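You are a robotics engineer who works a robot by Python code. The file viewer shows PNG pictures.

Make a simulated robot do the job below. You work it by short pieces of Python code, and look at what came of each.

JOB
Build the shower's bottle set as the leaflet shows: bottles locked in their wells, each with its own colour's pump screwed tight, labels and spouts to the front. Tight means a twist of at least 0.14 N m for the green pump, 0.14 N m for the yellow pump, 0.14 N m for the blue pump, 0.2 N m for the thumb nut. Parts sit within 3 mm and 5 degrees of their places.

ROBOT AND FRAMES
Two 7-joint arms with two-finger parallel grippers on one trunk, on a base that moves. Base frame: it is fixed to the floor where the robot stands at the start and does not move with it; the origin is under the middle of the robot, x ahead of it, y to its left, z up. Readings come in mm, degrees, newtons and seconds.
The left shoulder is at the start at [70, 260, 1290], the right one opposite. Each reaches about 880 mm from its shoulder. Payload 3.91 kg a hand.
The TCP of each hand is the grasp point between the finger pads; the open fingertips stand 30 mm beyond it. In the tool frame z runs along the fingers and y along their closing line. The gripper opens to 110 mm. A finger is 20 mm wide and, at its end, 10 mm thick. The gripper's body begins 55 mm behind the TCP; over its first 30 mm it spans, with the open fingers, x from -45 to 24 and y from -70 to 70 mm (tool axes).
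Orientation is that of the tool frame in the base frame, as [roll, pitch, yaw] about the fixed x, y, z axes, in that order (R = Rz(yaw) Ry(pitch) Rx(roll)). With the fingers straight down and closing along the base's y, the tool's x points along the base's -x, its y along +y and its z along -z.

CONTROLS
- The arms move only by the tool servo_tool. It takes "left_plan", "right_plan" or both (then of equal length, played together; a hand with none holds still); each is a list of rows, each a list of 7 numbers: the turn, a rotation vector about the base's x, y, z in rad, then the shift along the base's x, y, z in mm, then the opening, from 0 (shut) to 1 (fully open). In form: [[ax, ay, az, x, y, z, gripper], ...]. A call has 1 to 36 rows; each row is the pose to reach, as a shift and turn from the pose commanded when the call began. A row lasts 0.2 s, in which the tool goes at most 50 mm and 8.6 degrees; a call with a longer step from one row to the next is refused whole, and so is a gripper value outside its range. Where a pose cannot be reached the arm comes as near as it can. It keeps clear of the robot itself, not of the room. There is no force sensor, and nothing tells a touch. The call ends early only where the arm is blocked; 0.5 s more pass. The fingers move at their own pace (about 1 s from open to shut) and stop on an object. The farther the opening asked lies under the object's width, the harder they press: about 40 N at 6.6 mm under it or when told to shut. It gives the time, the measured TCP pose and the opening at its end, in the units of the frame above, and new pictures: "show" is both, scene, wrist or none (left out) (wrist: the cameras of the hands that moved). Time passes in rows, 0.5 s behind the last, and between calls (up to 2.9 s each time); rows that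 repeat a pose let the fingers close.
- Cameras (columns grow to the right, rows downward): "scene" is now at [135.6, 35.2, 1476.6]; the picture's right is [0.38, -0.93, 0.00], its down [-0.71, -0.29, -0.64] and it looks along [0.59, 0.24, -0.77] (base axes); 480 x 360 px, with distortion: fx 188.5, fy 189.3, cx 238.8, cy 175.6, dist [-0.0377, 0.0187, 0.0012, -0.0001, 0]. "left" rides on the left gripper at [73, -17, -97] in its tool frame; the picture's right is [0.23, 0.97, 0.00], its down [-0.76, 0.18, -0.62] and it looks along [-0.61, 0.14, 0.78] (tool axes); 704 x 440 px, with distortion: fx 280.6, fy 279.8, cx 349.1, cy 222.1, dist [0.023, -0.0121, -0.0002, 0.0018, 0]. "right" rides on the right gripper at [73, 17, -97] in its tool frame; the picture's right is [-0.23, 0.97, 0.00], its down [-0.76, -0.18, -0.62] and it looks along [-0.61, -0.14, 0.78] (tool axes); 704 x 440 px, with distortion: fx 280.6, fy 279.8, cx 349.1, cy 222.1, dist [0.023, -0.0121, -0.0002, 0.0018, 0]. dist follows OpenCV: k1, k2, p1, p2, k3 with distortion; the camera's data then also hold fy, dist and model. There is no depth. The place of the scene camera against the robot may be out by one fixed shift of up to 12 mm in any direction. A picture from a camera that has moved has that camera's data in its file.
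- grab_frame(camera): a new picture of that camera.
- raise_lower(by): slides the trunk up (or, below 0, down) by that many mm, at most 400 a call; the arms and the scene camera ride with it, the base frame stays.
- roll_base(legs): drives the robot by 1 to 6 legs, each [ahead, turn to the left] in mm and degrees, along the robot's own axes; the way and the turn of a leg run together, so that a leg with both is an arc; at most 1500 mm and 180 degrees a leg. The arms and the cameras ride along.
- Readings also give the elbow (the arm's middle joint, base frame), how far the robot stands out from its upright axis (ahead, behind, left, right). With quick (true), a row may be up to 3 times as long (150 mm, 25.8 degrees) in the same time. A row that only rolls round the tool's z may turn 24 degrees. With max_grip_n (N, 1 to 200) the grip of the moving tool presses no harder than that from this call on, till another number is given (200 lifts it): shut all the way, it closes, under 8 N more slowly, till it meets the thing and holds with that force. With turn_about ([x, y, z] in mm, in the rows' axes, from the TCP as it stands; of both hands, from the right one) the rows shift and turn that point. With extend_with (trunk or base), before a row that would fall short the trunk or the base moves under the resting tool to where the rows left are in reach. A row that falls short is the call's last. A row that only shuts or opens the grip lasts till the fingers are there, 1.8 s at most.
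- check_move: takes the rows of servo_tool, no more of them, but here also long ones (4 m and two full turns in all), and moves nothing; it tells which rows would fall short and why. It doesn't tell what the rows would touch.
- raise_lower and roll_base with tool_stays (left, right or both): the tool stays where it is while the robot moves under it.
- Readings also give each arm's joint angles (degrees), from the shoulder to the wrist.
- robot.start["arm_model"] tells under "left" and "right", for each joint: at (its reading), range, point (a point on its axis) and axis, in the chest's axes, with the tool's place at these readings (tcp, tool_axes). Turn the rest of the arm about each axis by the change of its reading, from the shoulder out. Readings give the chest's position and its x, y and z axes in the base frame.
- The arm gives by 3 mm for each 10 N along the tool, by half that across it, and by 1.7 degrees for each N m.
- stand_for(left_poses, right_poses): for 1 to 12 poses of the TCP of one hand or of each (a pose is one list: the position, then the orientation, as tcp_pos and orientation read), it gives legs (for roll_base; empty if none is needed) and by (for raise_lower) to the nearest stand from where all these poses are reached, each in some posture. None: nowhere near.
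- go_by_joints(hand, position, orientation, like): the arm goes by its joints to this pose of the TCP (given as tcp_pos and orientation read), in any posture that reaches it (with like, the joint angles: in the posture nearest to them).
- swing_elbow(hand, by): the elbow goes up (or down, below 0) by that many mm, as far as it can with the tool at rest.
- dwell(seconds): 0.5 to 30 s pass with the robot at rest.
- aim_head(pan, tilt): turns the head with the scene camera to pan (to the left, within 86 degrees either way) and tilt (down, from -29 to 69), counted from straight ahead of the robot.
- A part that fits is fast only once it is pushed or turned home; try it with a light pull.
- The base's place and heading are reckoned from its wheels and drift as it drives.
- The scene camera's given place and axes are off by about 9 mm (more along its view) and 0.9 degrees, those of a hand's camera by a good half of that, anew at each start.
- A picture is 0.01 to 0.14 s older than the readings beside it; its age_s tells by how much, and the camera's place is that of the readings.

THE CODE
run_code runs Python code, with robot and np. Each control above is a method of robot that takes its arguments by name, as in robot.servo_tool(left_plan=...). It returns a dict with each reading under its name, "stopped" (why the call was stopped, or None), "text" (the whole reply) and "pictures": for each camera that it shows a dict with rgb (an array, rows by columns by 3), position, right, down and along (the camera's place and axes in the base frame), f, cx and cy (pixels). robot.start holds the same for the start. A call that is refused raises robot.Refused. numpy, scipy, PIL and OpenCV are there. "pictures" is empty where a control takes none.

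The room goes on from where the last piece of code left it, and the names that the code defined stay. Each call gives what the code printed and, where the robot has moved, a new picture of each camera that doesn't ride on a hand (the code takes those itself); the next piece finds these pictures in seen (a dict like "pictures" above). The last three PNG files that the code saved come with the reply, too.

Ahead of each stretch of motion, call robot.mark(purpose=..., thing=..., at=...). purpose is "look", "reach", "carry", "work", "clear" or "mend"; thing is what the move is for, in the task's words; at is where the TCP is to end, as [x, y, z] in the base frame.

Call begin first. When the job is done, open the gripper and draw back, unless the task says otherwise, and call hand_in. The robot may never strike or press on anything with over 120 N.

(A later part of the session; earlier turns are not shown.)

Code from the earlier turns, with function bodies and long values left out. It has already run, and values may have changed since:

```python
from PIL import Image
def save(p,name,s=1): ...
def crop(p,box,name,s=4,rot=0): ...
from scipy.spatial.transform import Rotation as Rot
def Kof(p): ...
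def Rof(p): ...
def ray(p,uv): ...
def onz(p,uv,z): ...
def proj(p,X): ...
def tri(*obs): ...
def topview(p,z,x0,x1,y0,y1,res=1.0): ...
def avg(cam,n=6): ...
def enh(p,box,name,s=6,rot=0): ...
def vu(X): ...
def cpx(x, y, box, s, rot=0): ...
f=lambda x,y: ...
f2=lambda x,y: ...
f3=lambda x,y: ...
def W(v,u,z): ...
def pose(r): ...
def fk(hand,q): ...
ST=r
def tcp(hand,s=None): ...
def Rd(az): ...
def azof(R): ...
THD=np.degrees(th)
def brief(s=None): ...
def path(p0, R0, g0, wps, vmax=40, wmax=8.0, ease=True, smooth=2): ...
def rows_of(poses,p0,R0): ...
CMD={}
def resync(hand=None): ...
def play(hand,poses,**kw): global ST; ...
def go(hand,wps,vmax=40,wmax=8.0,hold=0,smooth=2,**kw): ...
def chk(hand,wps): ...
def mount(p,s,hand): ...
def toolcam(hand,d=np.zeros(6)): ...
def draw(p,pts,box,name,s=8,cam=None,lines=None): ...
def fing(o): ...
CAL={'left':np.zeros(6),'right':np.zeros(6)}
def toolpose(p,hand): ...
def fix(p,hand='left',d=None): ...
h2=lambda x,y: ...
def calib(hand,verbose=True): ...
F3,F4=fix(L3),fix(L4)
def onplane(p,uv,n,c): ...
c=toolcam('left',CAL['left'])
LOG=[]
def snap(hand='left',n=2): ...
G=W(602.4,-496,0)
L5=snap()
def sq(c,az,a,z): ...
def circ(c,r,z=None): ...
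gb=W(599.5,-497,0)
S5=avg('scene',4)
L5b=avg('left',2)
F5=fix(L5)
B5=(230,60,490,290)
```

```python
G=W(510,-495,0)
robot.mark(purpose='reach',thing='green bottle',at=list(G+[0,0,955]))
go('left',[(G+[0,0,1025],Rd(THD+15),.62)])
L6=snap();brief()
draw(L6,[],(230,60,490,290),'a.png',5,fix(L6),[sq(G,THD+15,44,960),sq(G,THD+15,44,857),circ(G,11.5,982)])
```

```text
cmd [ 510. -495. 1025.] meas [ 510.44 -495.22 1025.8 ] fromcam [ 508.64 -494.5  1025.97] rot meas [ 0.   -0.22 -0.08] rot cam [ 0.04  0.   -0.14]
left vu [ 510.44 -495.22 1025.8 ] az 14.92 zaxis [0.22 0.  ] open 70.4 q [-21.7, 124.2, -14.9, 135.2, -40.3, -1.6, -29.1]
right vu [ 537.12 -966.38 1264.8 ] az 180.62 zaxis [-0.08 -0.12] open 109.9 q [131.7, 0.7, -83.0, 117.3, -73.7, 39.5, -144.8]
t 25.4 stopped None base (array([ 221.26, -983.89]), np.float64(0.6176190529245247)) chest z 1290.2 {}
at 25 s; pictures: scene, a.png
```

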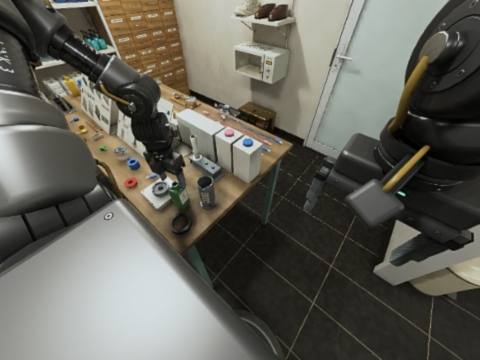

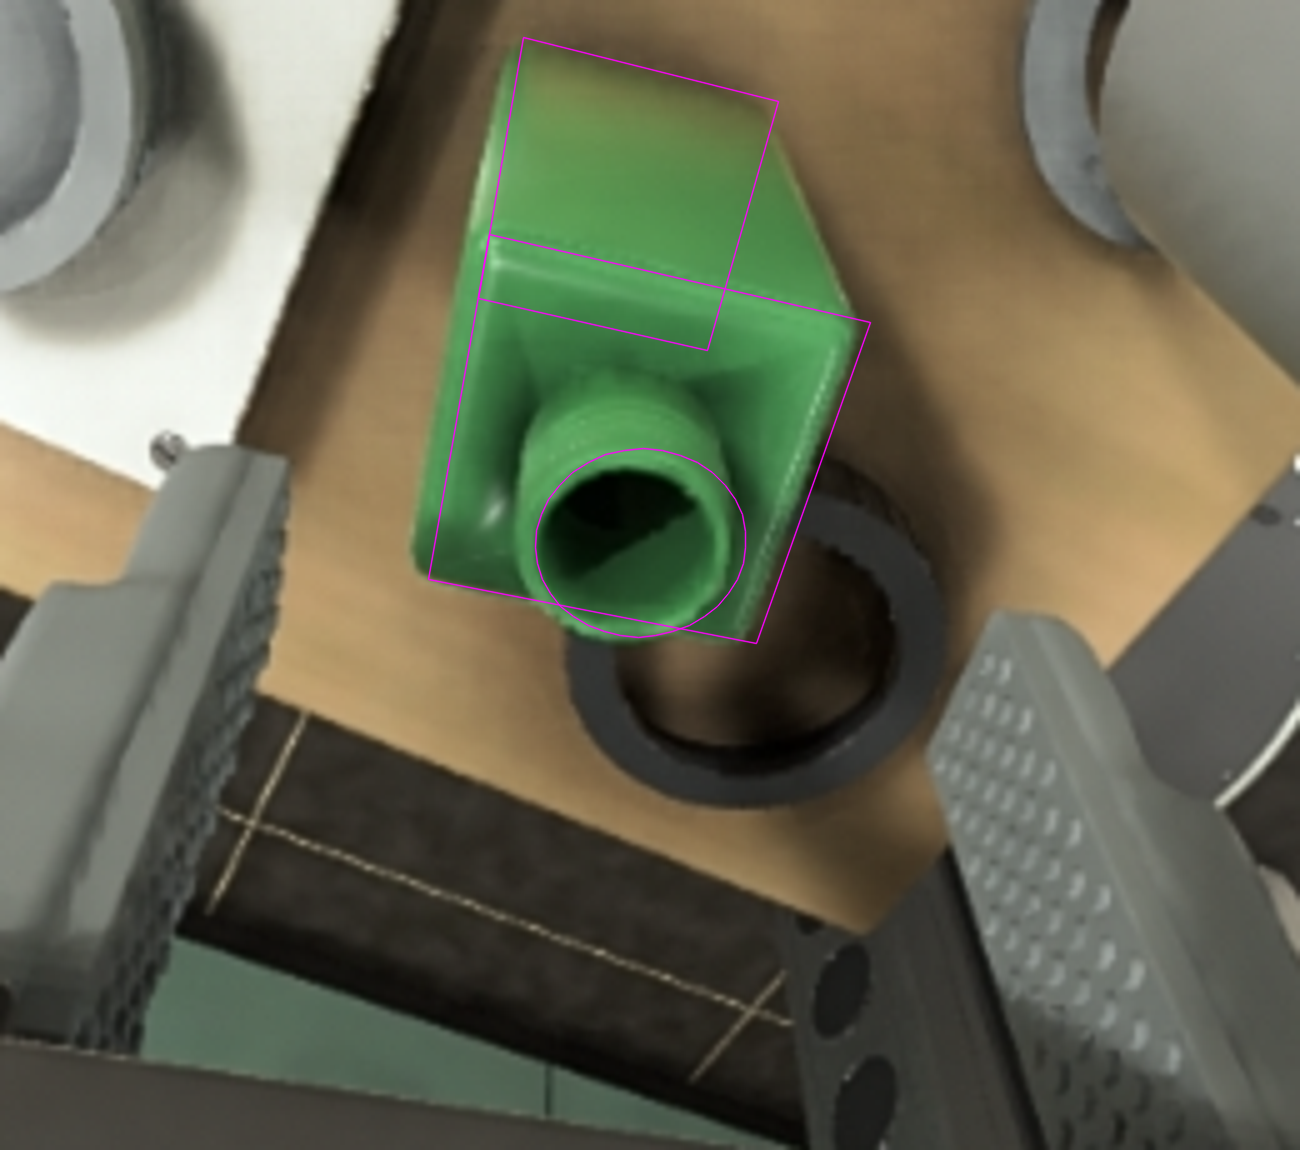

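```python
def grip(hand,g,n=None,rows=1):
    kw={} if n is None else dict(max_grip_n=n)
    return play(hand,[(CMD[hand][0],CMD[hand][1],g)]*rows,**kw)
G=W(510.9,-493.6,0)
go('left',[(G+[0,0,953],Rd(THD+15),.58)],vmax=30)
grip('left',0,25);brief()
L7=snap()
draw(L7,[],(230,60,490,290),'a.png',5,toolcam('left',CAL['left']),[sq(np.zeros(3),0,44,-6),circ([0,0,-28],11.5)])
```

```text
left vu [ 510.61 -494.44  951.7 ] az 14.92 zaxis [0.04 0.13] open 45.4 q [-39.5, 117.9, -6.7, 130.1, -37.8, -10.6, -32.2]
right vu [ 537.04 -966.26 1264.9 ] az 180.62 zaxis [-0.08 -0.12] open 109.9 q [131.7, 0.7, -83.0, 117.3, -73.7, 39.5, -144.8]
t 28.1 stopped None base (array([ 221.26, -983.89]), np.float64(0.6176190529245247)) chest z 1290.2 {}
cmd [ 510.9 -493.6  953. ] meas [ 510.61 -494.44  951.7 ] fromcam [ 508.23 -493.    952.86] rot meas [ 0.13 -0.04 -0.08] rot cam [ 0.03  0.09 -0.12]
at 28 s; pictures: scene, a.png
```

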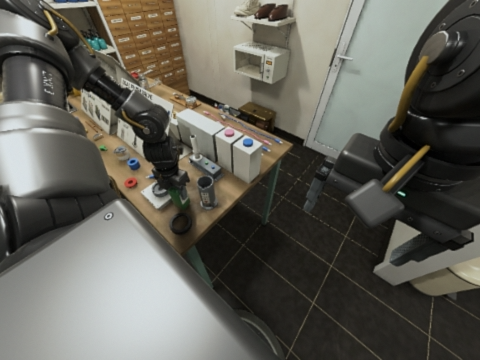

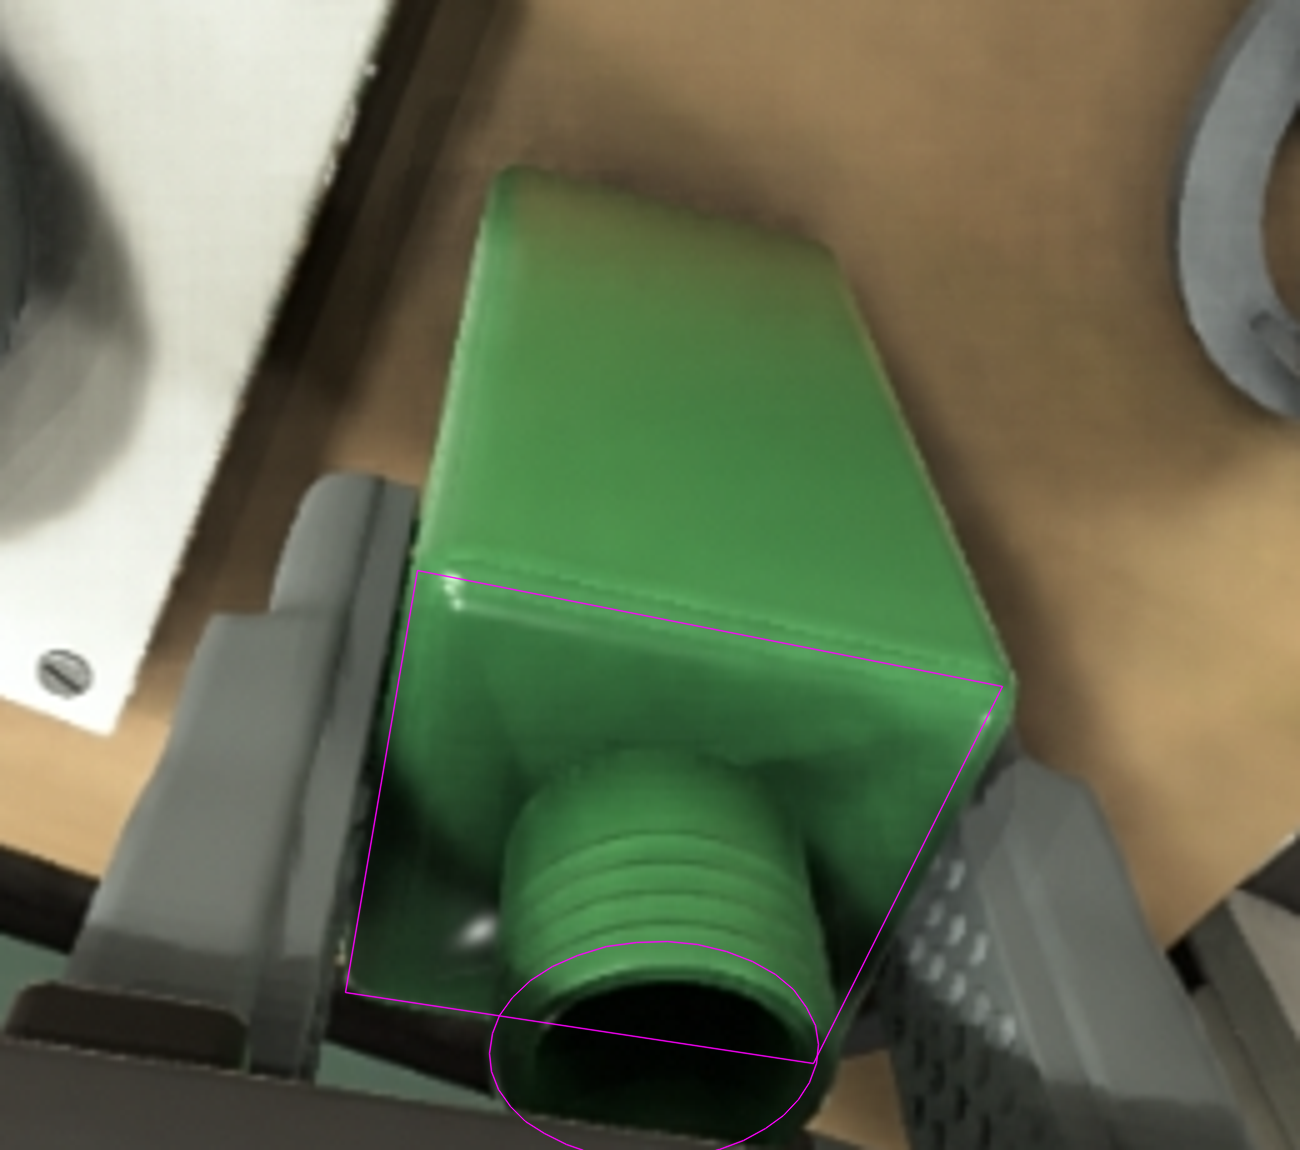

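```python
robot.mark(purpose='carry',thing='green bottle',at=list(W(551,-540,1250)))
go('left',[(G+[0,0,1120],Rd(THD+15),0),(W(551,-540,1250),Rd(THD+15),0)],vmax=45)
L8=snap();brief()
S8=avg('scene',3);save(S8,'a.png',3);save(L8,'b.png',2)
```

```text
cmd [ 551. -540. 1250.] meas [ 550.41 -541.48 1250.5 ] fromcam [ 549.98 -540.11 1250.57] rot meas [ 0.09  0.05 -0.08] rot cam [ 0.03  0.1  -0.06]
left vu [ 550.41 -541.48 1250.5 ] az 14.92 zaxis [-0.05  0.09] open 45.4 q [-0.3, 134.6, 11.4, 129.5, -64.1, 38.9, -22.2]
right vu [ 537.1  -965.97 1264.7 ] az 180.62 zaxis [-0.08 -0.12] open 109.9 q [131.6, 0.7, -83.0, 117.3, -73.7, 39.5, -144.8]
t 30.2 stopped None base (array([ 221.16, -983.87]), np.float64(0.6176190529245247)) chest z 1290.7 {}
at 30 s; pictures: scene, a.png, b.png
```

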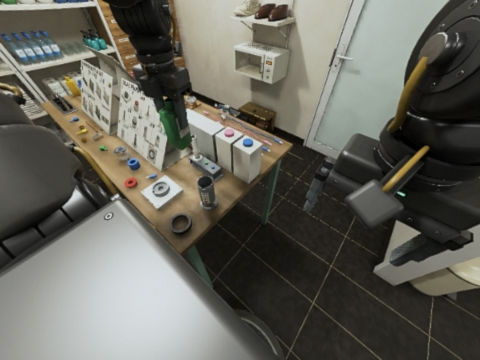

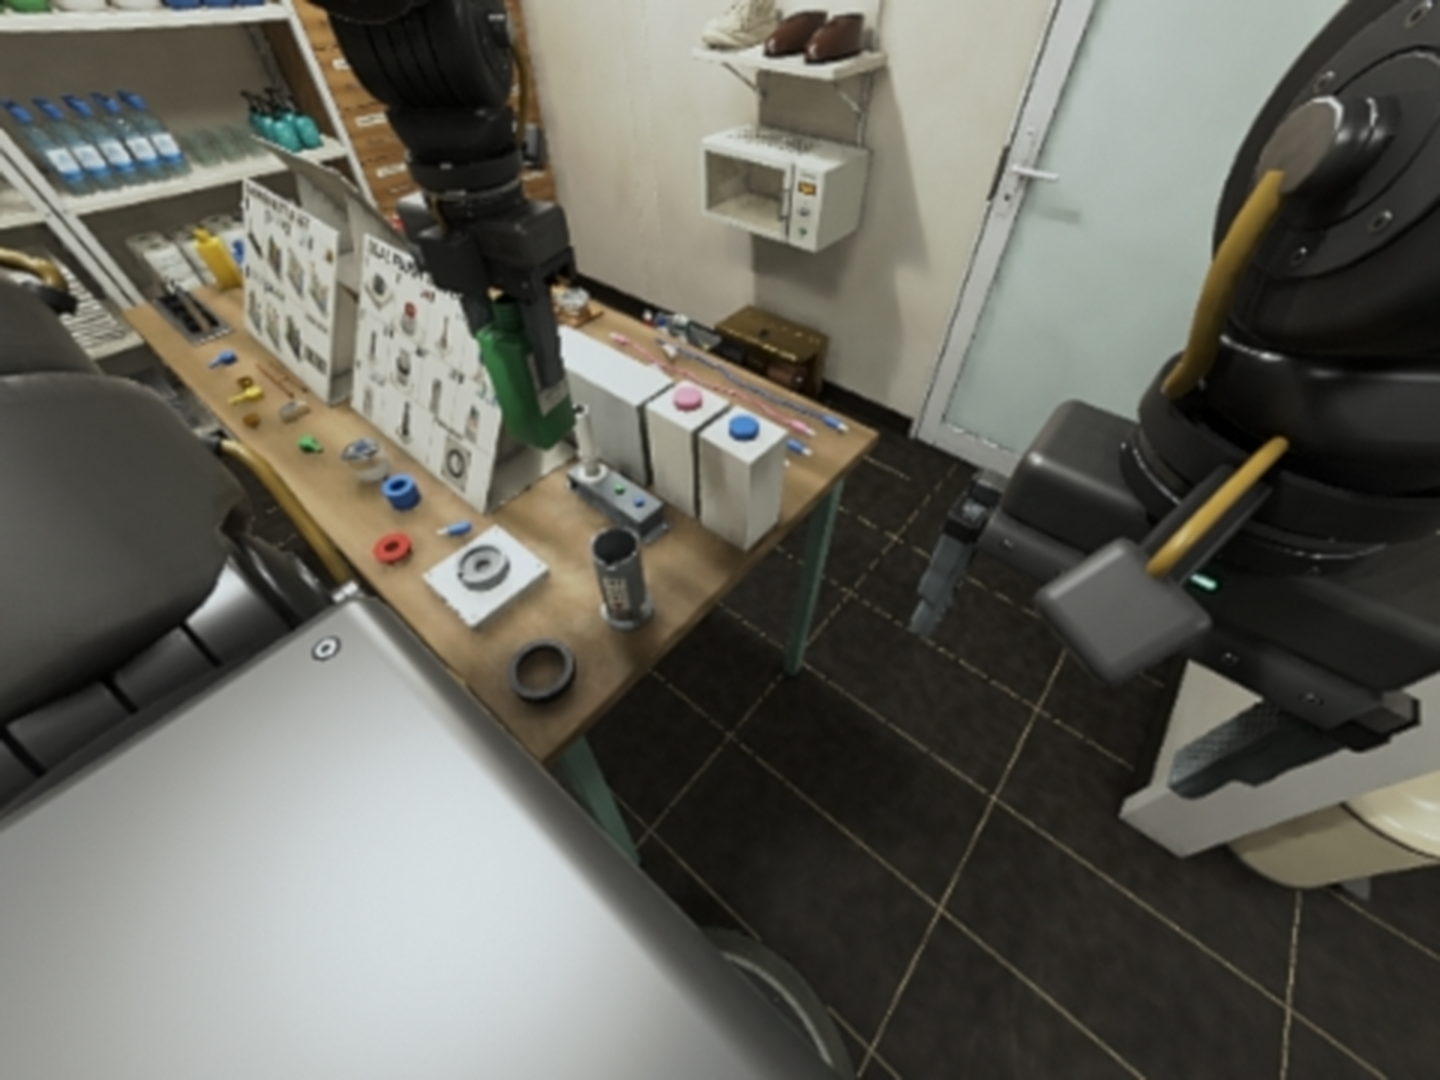

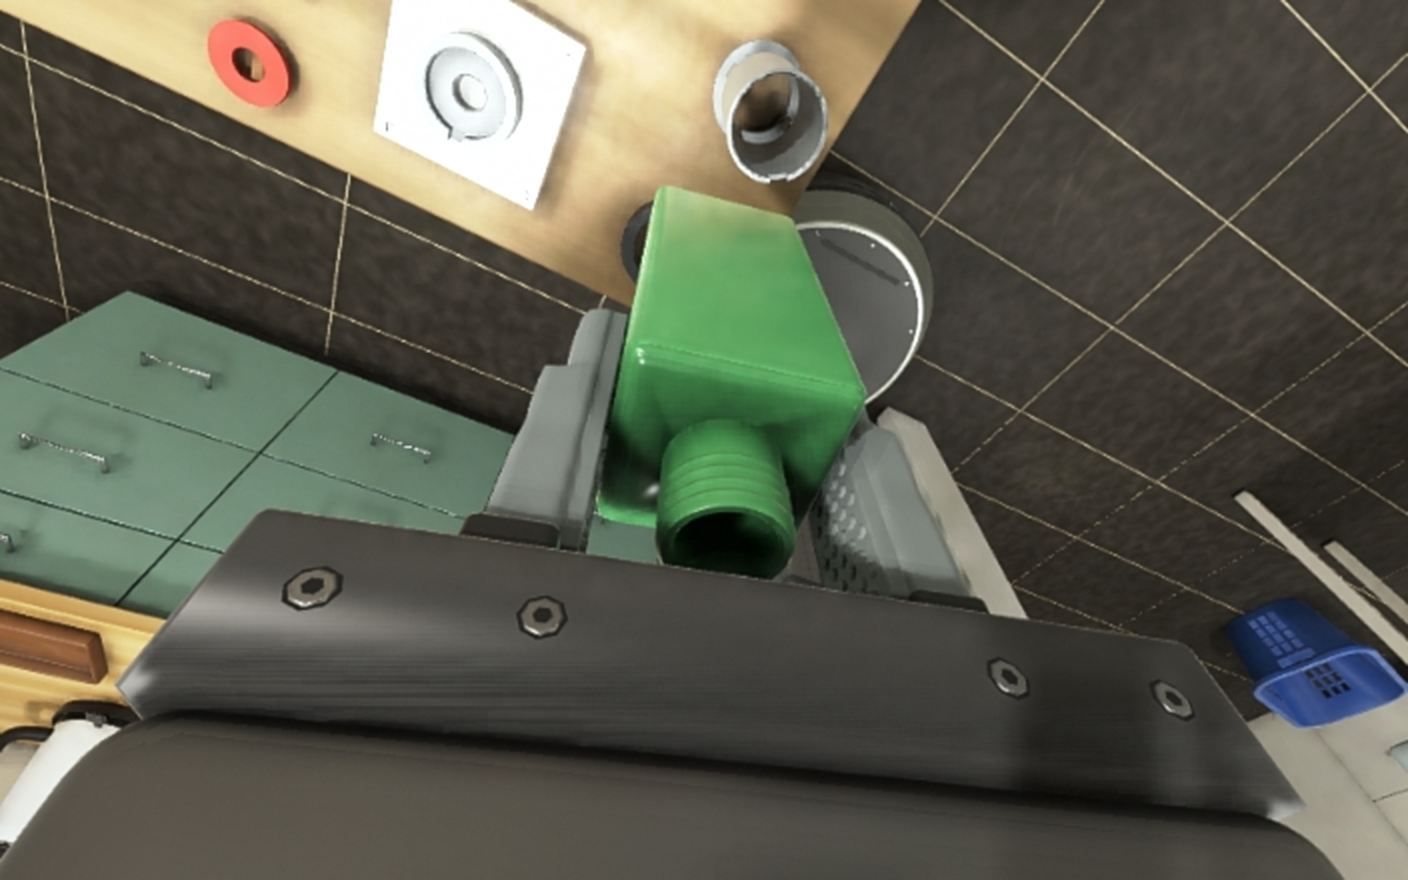

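```python
def drive(legs):
    global ST
    s0=ST
    old={h:CMD[h] for h in CMD}
    ST=robot.roll_base(legs=legs)
    resync();brief()
robot.mark(purpose='reach',thing='lock bar',at=list(W(1030,225,900)))
drive([[889,-0.6],[550,90],[300,0]])
S9=avg('scene',4);save(S9,'a.png',3)
R9=avg('right',2);save(R9,'b.png',2)
```

```text
left vu [1037.54   21.58 1251.5 ] az 103.12 zaxis [-0.04  0.09] open 45.4 q [-0.4, 134.6, 11.4, 129.3, -64.0, 38.9, -22.3]
right vu [1460.62   -8.51 1264.  ] az 268.72 zaxis [-0.1  -0.02] open 109.9 q [131.6, 0.7, -83.1, 117.3, -73.7, 39.4, -144.8]
t 41.1 stopped None base (array([1467.46, -322.15]), np.float64(88.71761905292452)) chest z 1289.8 {'cut short': 'leg 2'}
at 41 s; pictures: scene, a.png, b.png
```

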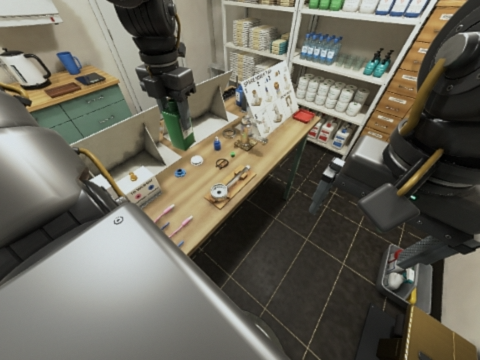

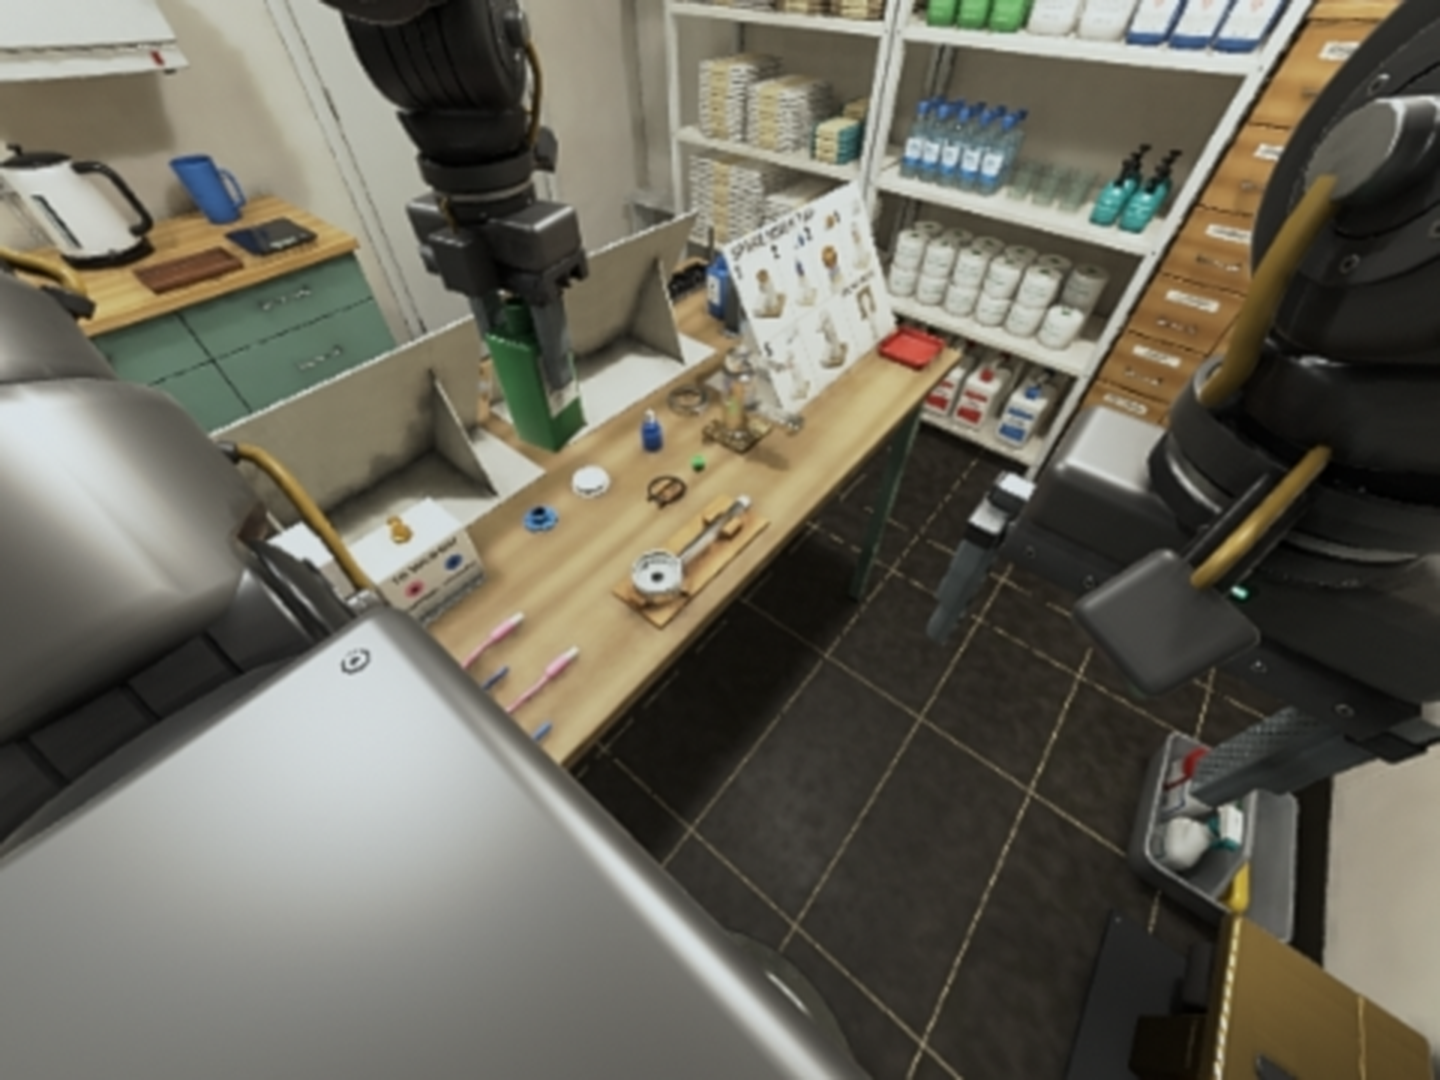

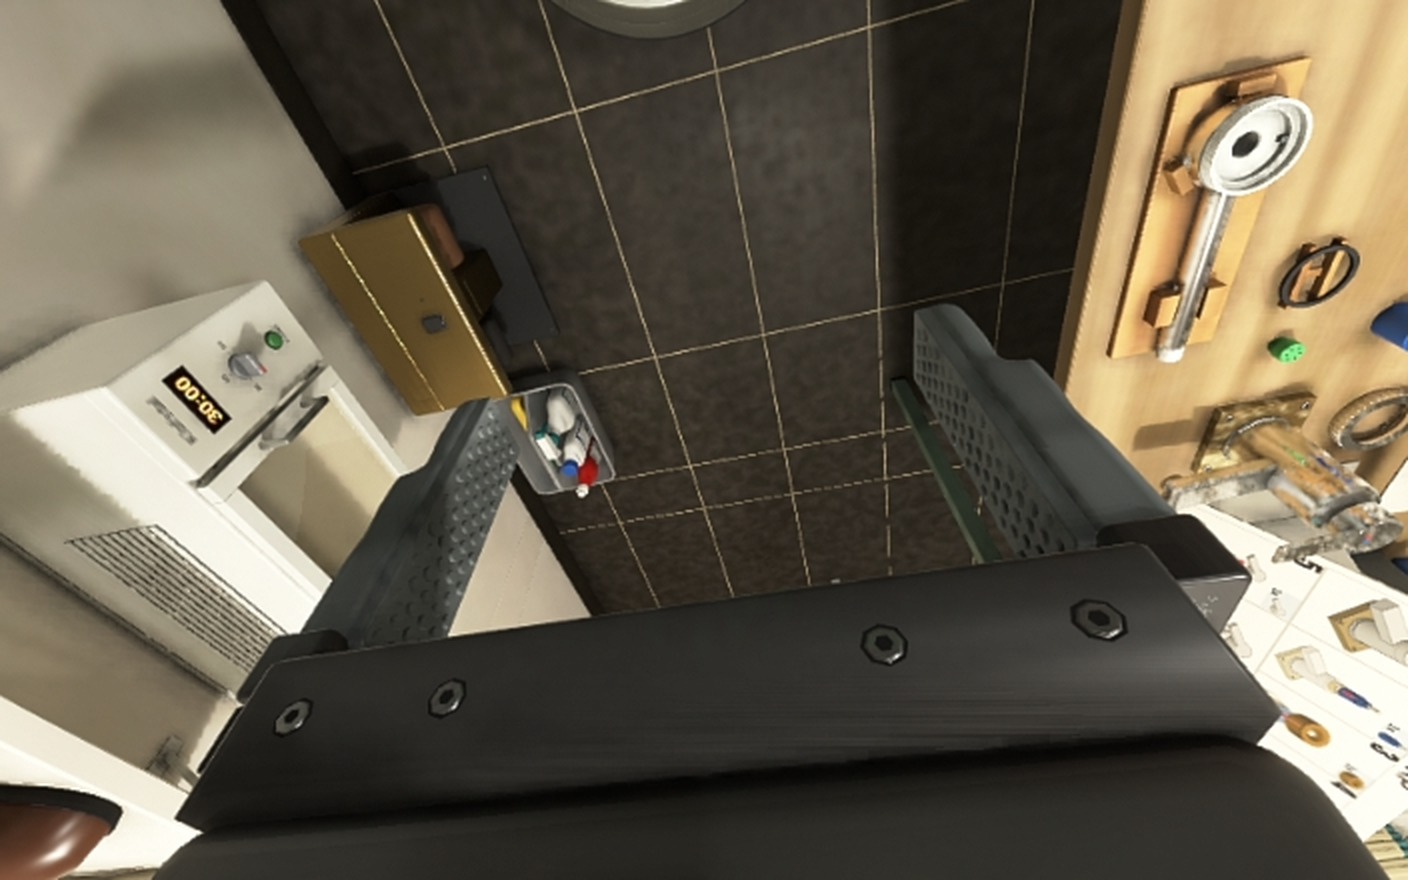

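```python
crop(S9,(150,50,330,180),'a.png',8)
crop(S9,(0,30,140,150),'b.png',9)
L9=avg('left',2);save(L9,'c.png',2)
```

```text
at 41 s; pictures: a.png, b.png, c.png
```

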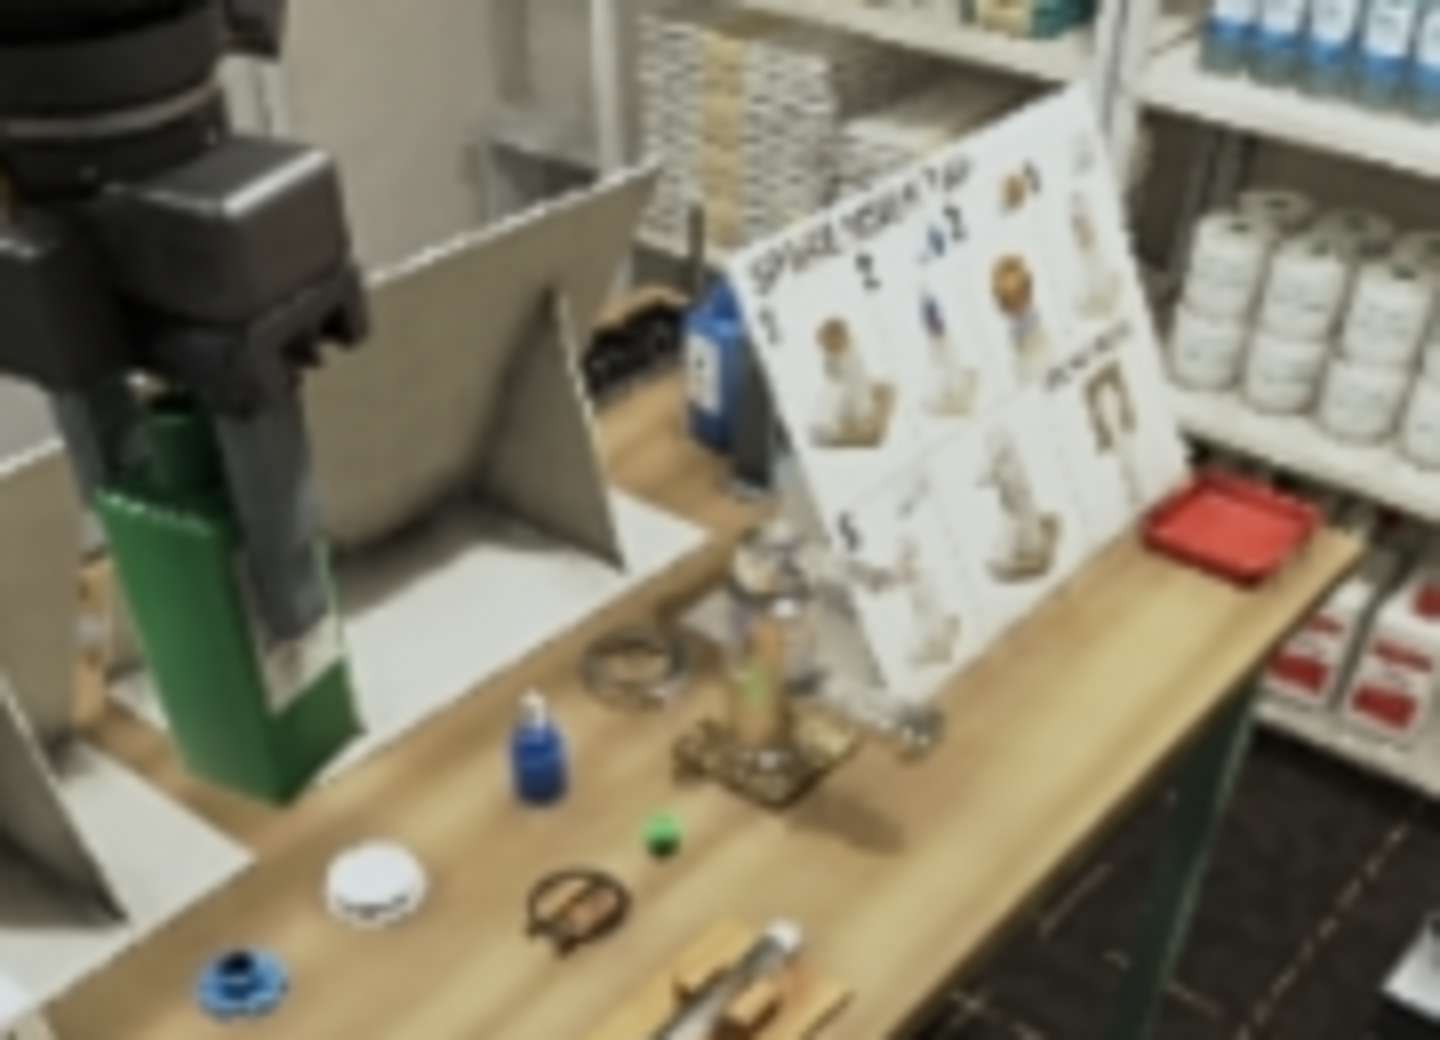

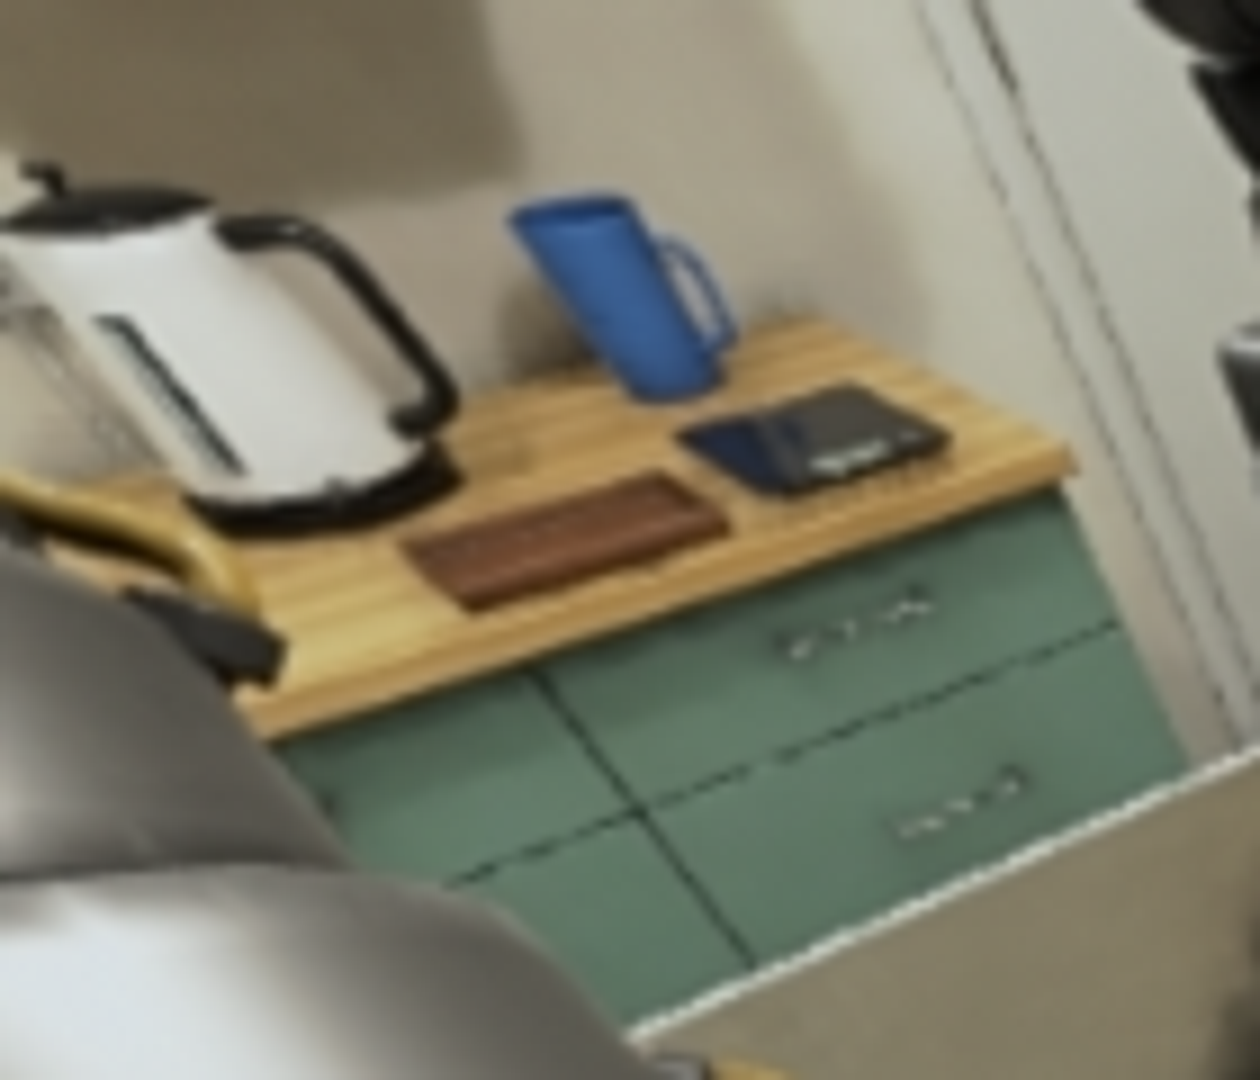

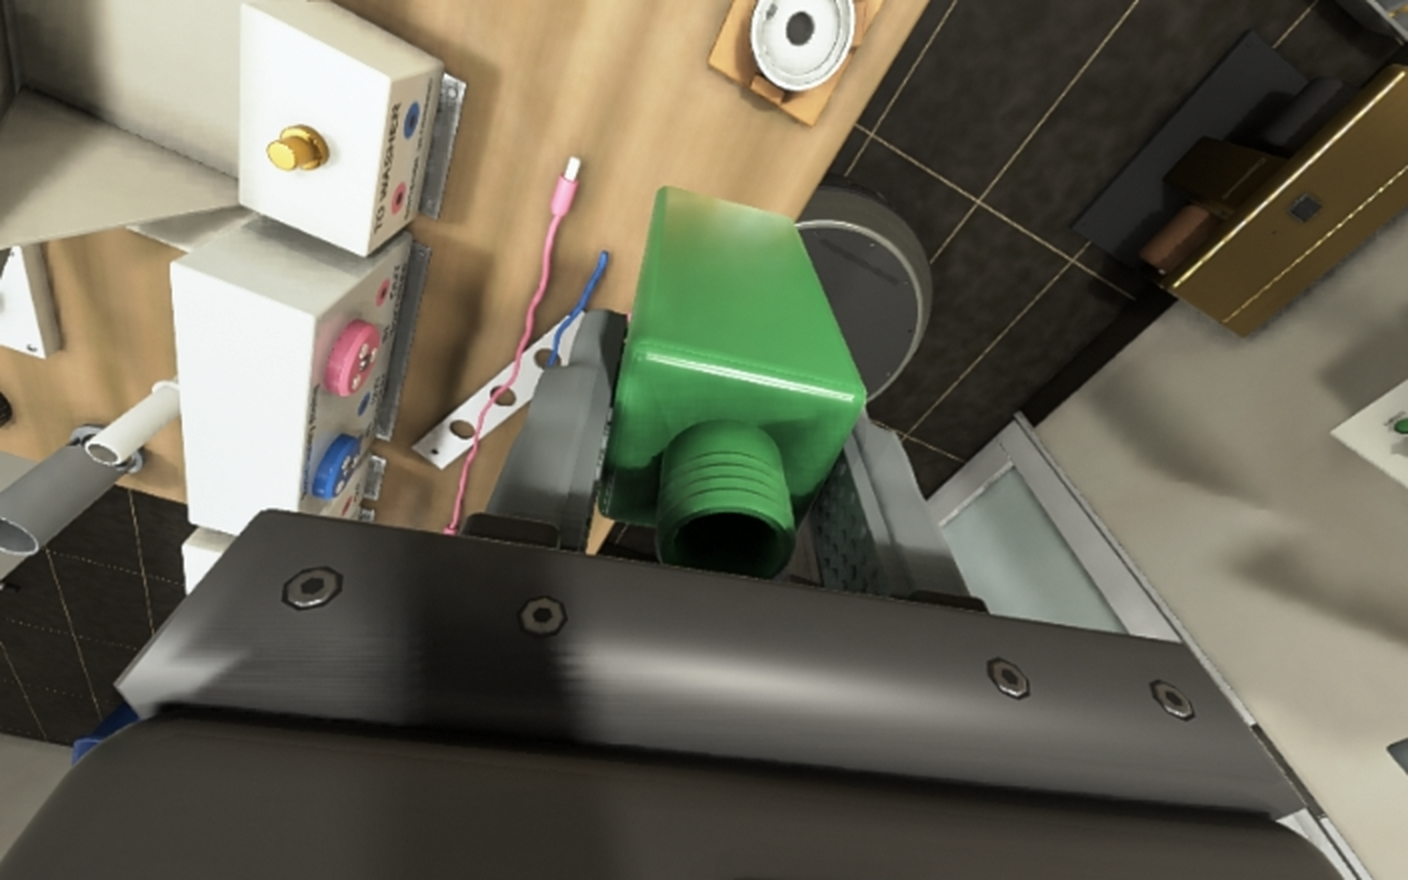

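```python
F9=fix(L9)
for n,uv in dict(c1=(411,447),c2=(440,469),h0=(434,452),h1=(462,429),h2=(502,395),h3=(545,358),pinkA=(573,160),pinkB=(450,535),blueA=(605,252),box=(430,245),box2=(390,440),edge=(930,0),edge2=(590,555)).items():
    print(n,vu(onz(F9,h2(*uv),859)))
crop(L9,(185,70,345,290),'a.png',6)
Image.fromarray(topview(F9,858,600,1400,-600,400,1.0)).save('b.png')
for n,uv in dict(mat=(1113,912),mat2=(1068,1075),caddy=(1130,860),caddy2=(1165,760),wall=(1325,960),shelf=(1030,480),shelf2=(925,420),leg=(857,598)).items():
    print(n,vu(onz(S9,np.array(uv)/3,0)))
for n,uv in dict(mat=(487,168),mat2=(558,332),caddy=(600,420),wall=(600,610)).items():
    print(n,vu(onz(R9,h2(*uv),0)))
```

```text
c1 [ 888.16 -412.31  859.  ]
c2 [ 922.89 -432.08  859.  ]
h0 [ 912.3  -408.68  859.  ]
h1 [ 933.85 -361.73  859.  ]
h2 [ 962.02 -298.22  859.  ]
h3 [ 989.49 -235.6   859.  ]
pinkA [958.8  -52.12 859.  ]
pinkB [ 954.65 -542.98  859.  ]
blueA [1006.31 -109.67  859.  ]
box [ 869.46 -170.3   859.  ]
box2 [ 866.02 -411.93  859.  ]
edge [1143.8   146.75  859.  ]
edge2 [1128.8  -502.98  859.  ]
mat [1975.49  499.77    0.  ]
mat2 [1971.51  170.53    0.  ]
caddy [1981.04  632.81    0.  ]
caddy2 [1998.18  938.14    0.  ]
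wall [2335.05  692.07   -0.  ]
shelf [1366.58 1784.16    0.  ]
shelf2 [ 888.95 1874.35    0.  ]
leg [1114.13  882.3     0.  ]
mat [1974.24   92.6     0.  ]
mat2 [1983.15  503.49    0.  ]
caddy [1978.26  805.2     0.  ]
wall [2317.7  1703.84    0.  ]
at 41 s; pictures: a.png, b.png
```

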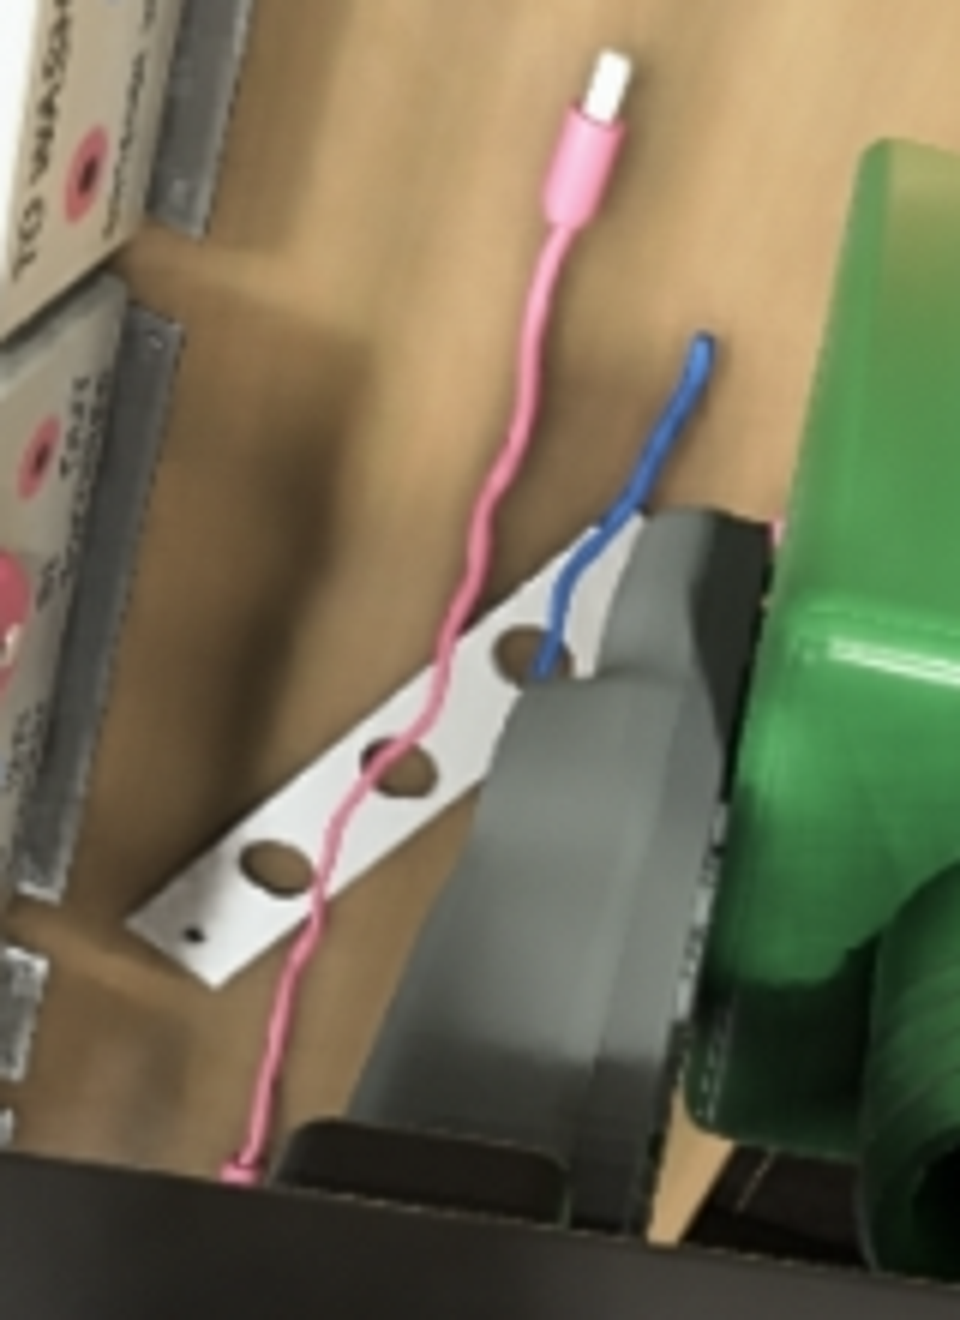

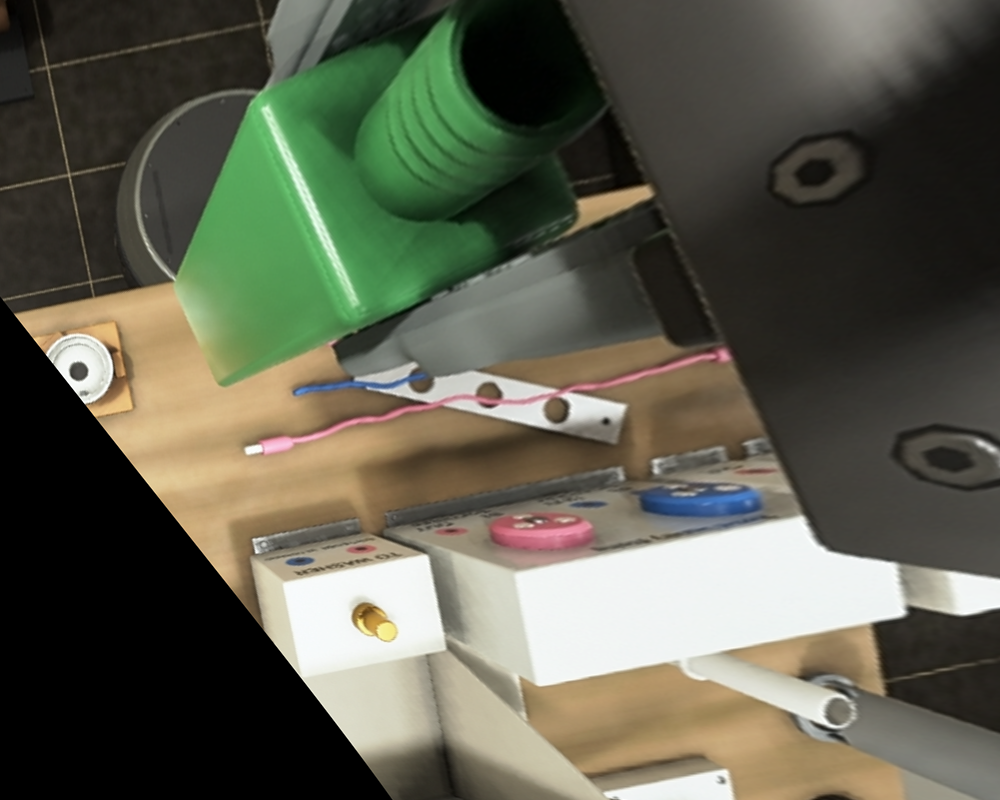

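```python
robot.mark(purpose='reach',thing='lock bar',at=list(W(962,-298,900)))
drive([[0,91]])
R10=snap('right');save(R10,'a.png',2)
S10=avg('scene',3);save(S10,'b.png',3)
```

```text
left vu [1119.5  -754.11 1251.  ] az 192.52 zaxis [-0.04  0.09] open 45.4 q [-0.3, 134.6, 11.3, 129.3, -64.1, 38.9, -22.5]
right vu [1152.86 -330.1  1264.2 ] az 358.32 zaxis [0.1  0.02] open 109.9 q [131.6, 0.7, -83.0, 117.3, -73.7, 39.4, -144.8]
t 45.7 stopped None base (array([1467.21, -324.24]), np.float64(-181.68238094707547)) chest z 1289.8 {}
cmd [1152.86 -330.1  1264.2 ] meas [1152.86 -330.1  1264.2 ] fromcam [1152.58 -331.19 1264.52] rot meas [0. 0. 0.] rot cam [ 0.02 -0.04  0.05]
at 46 s; pictures: scene, a.png, b.png
```

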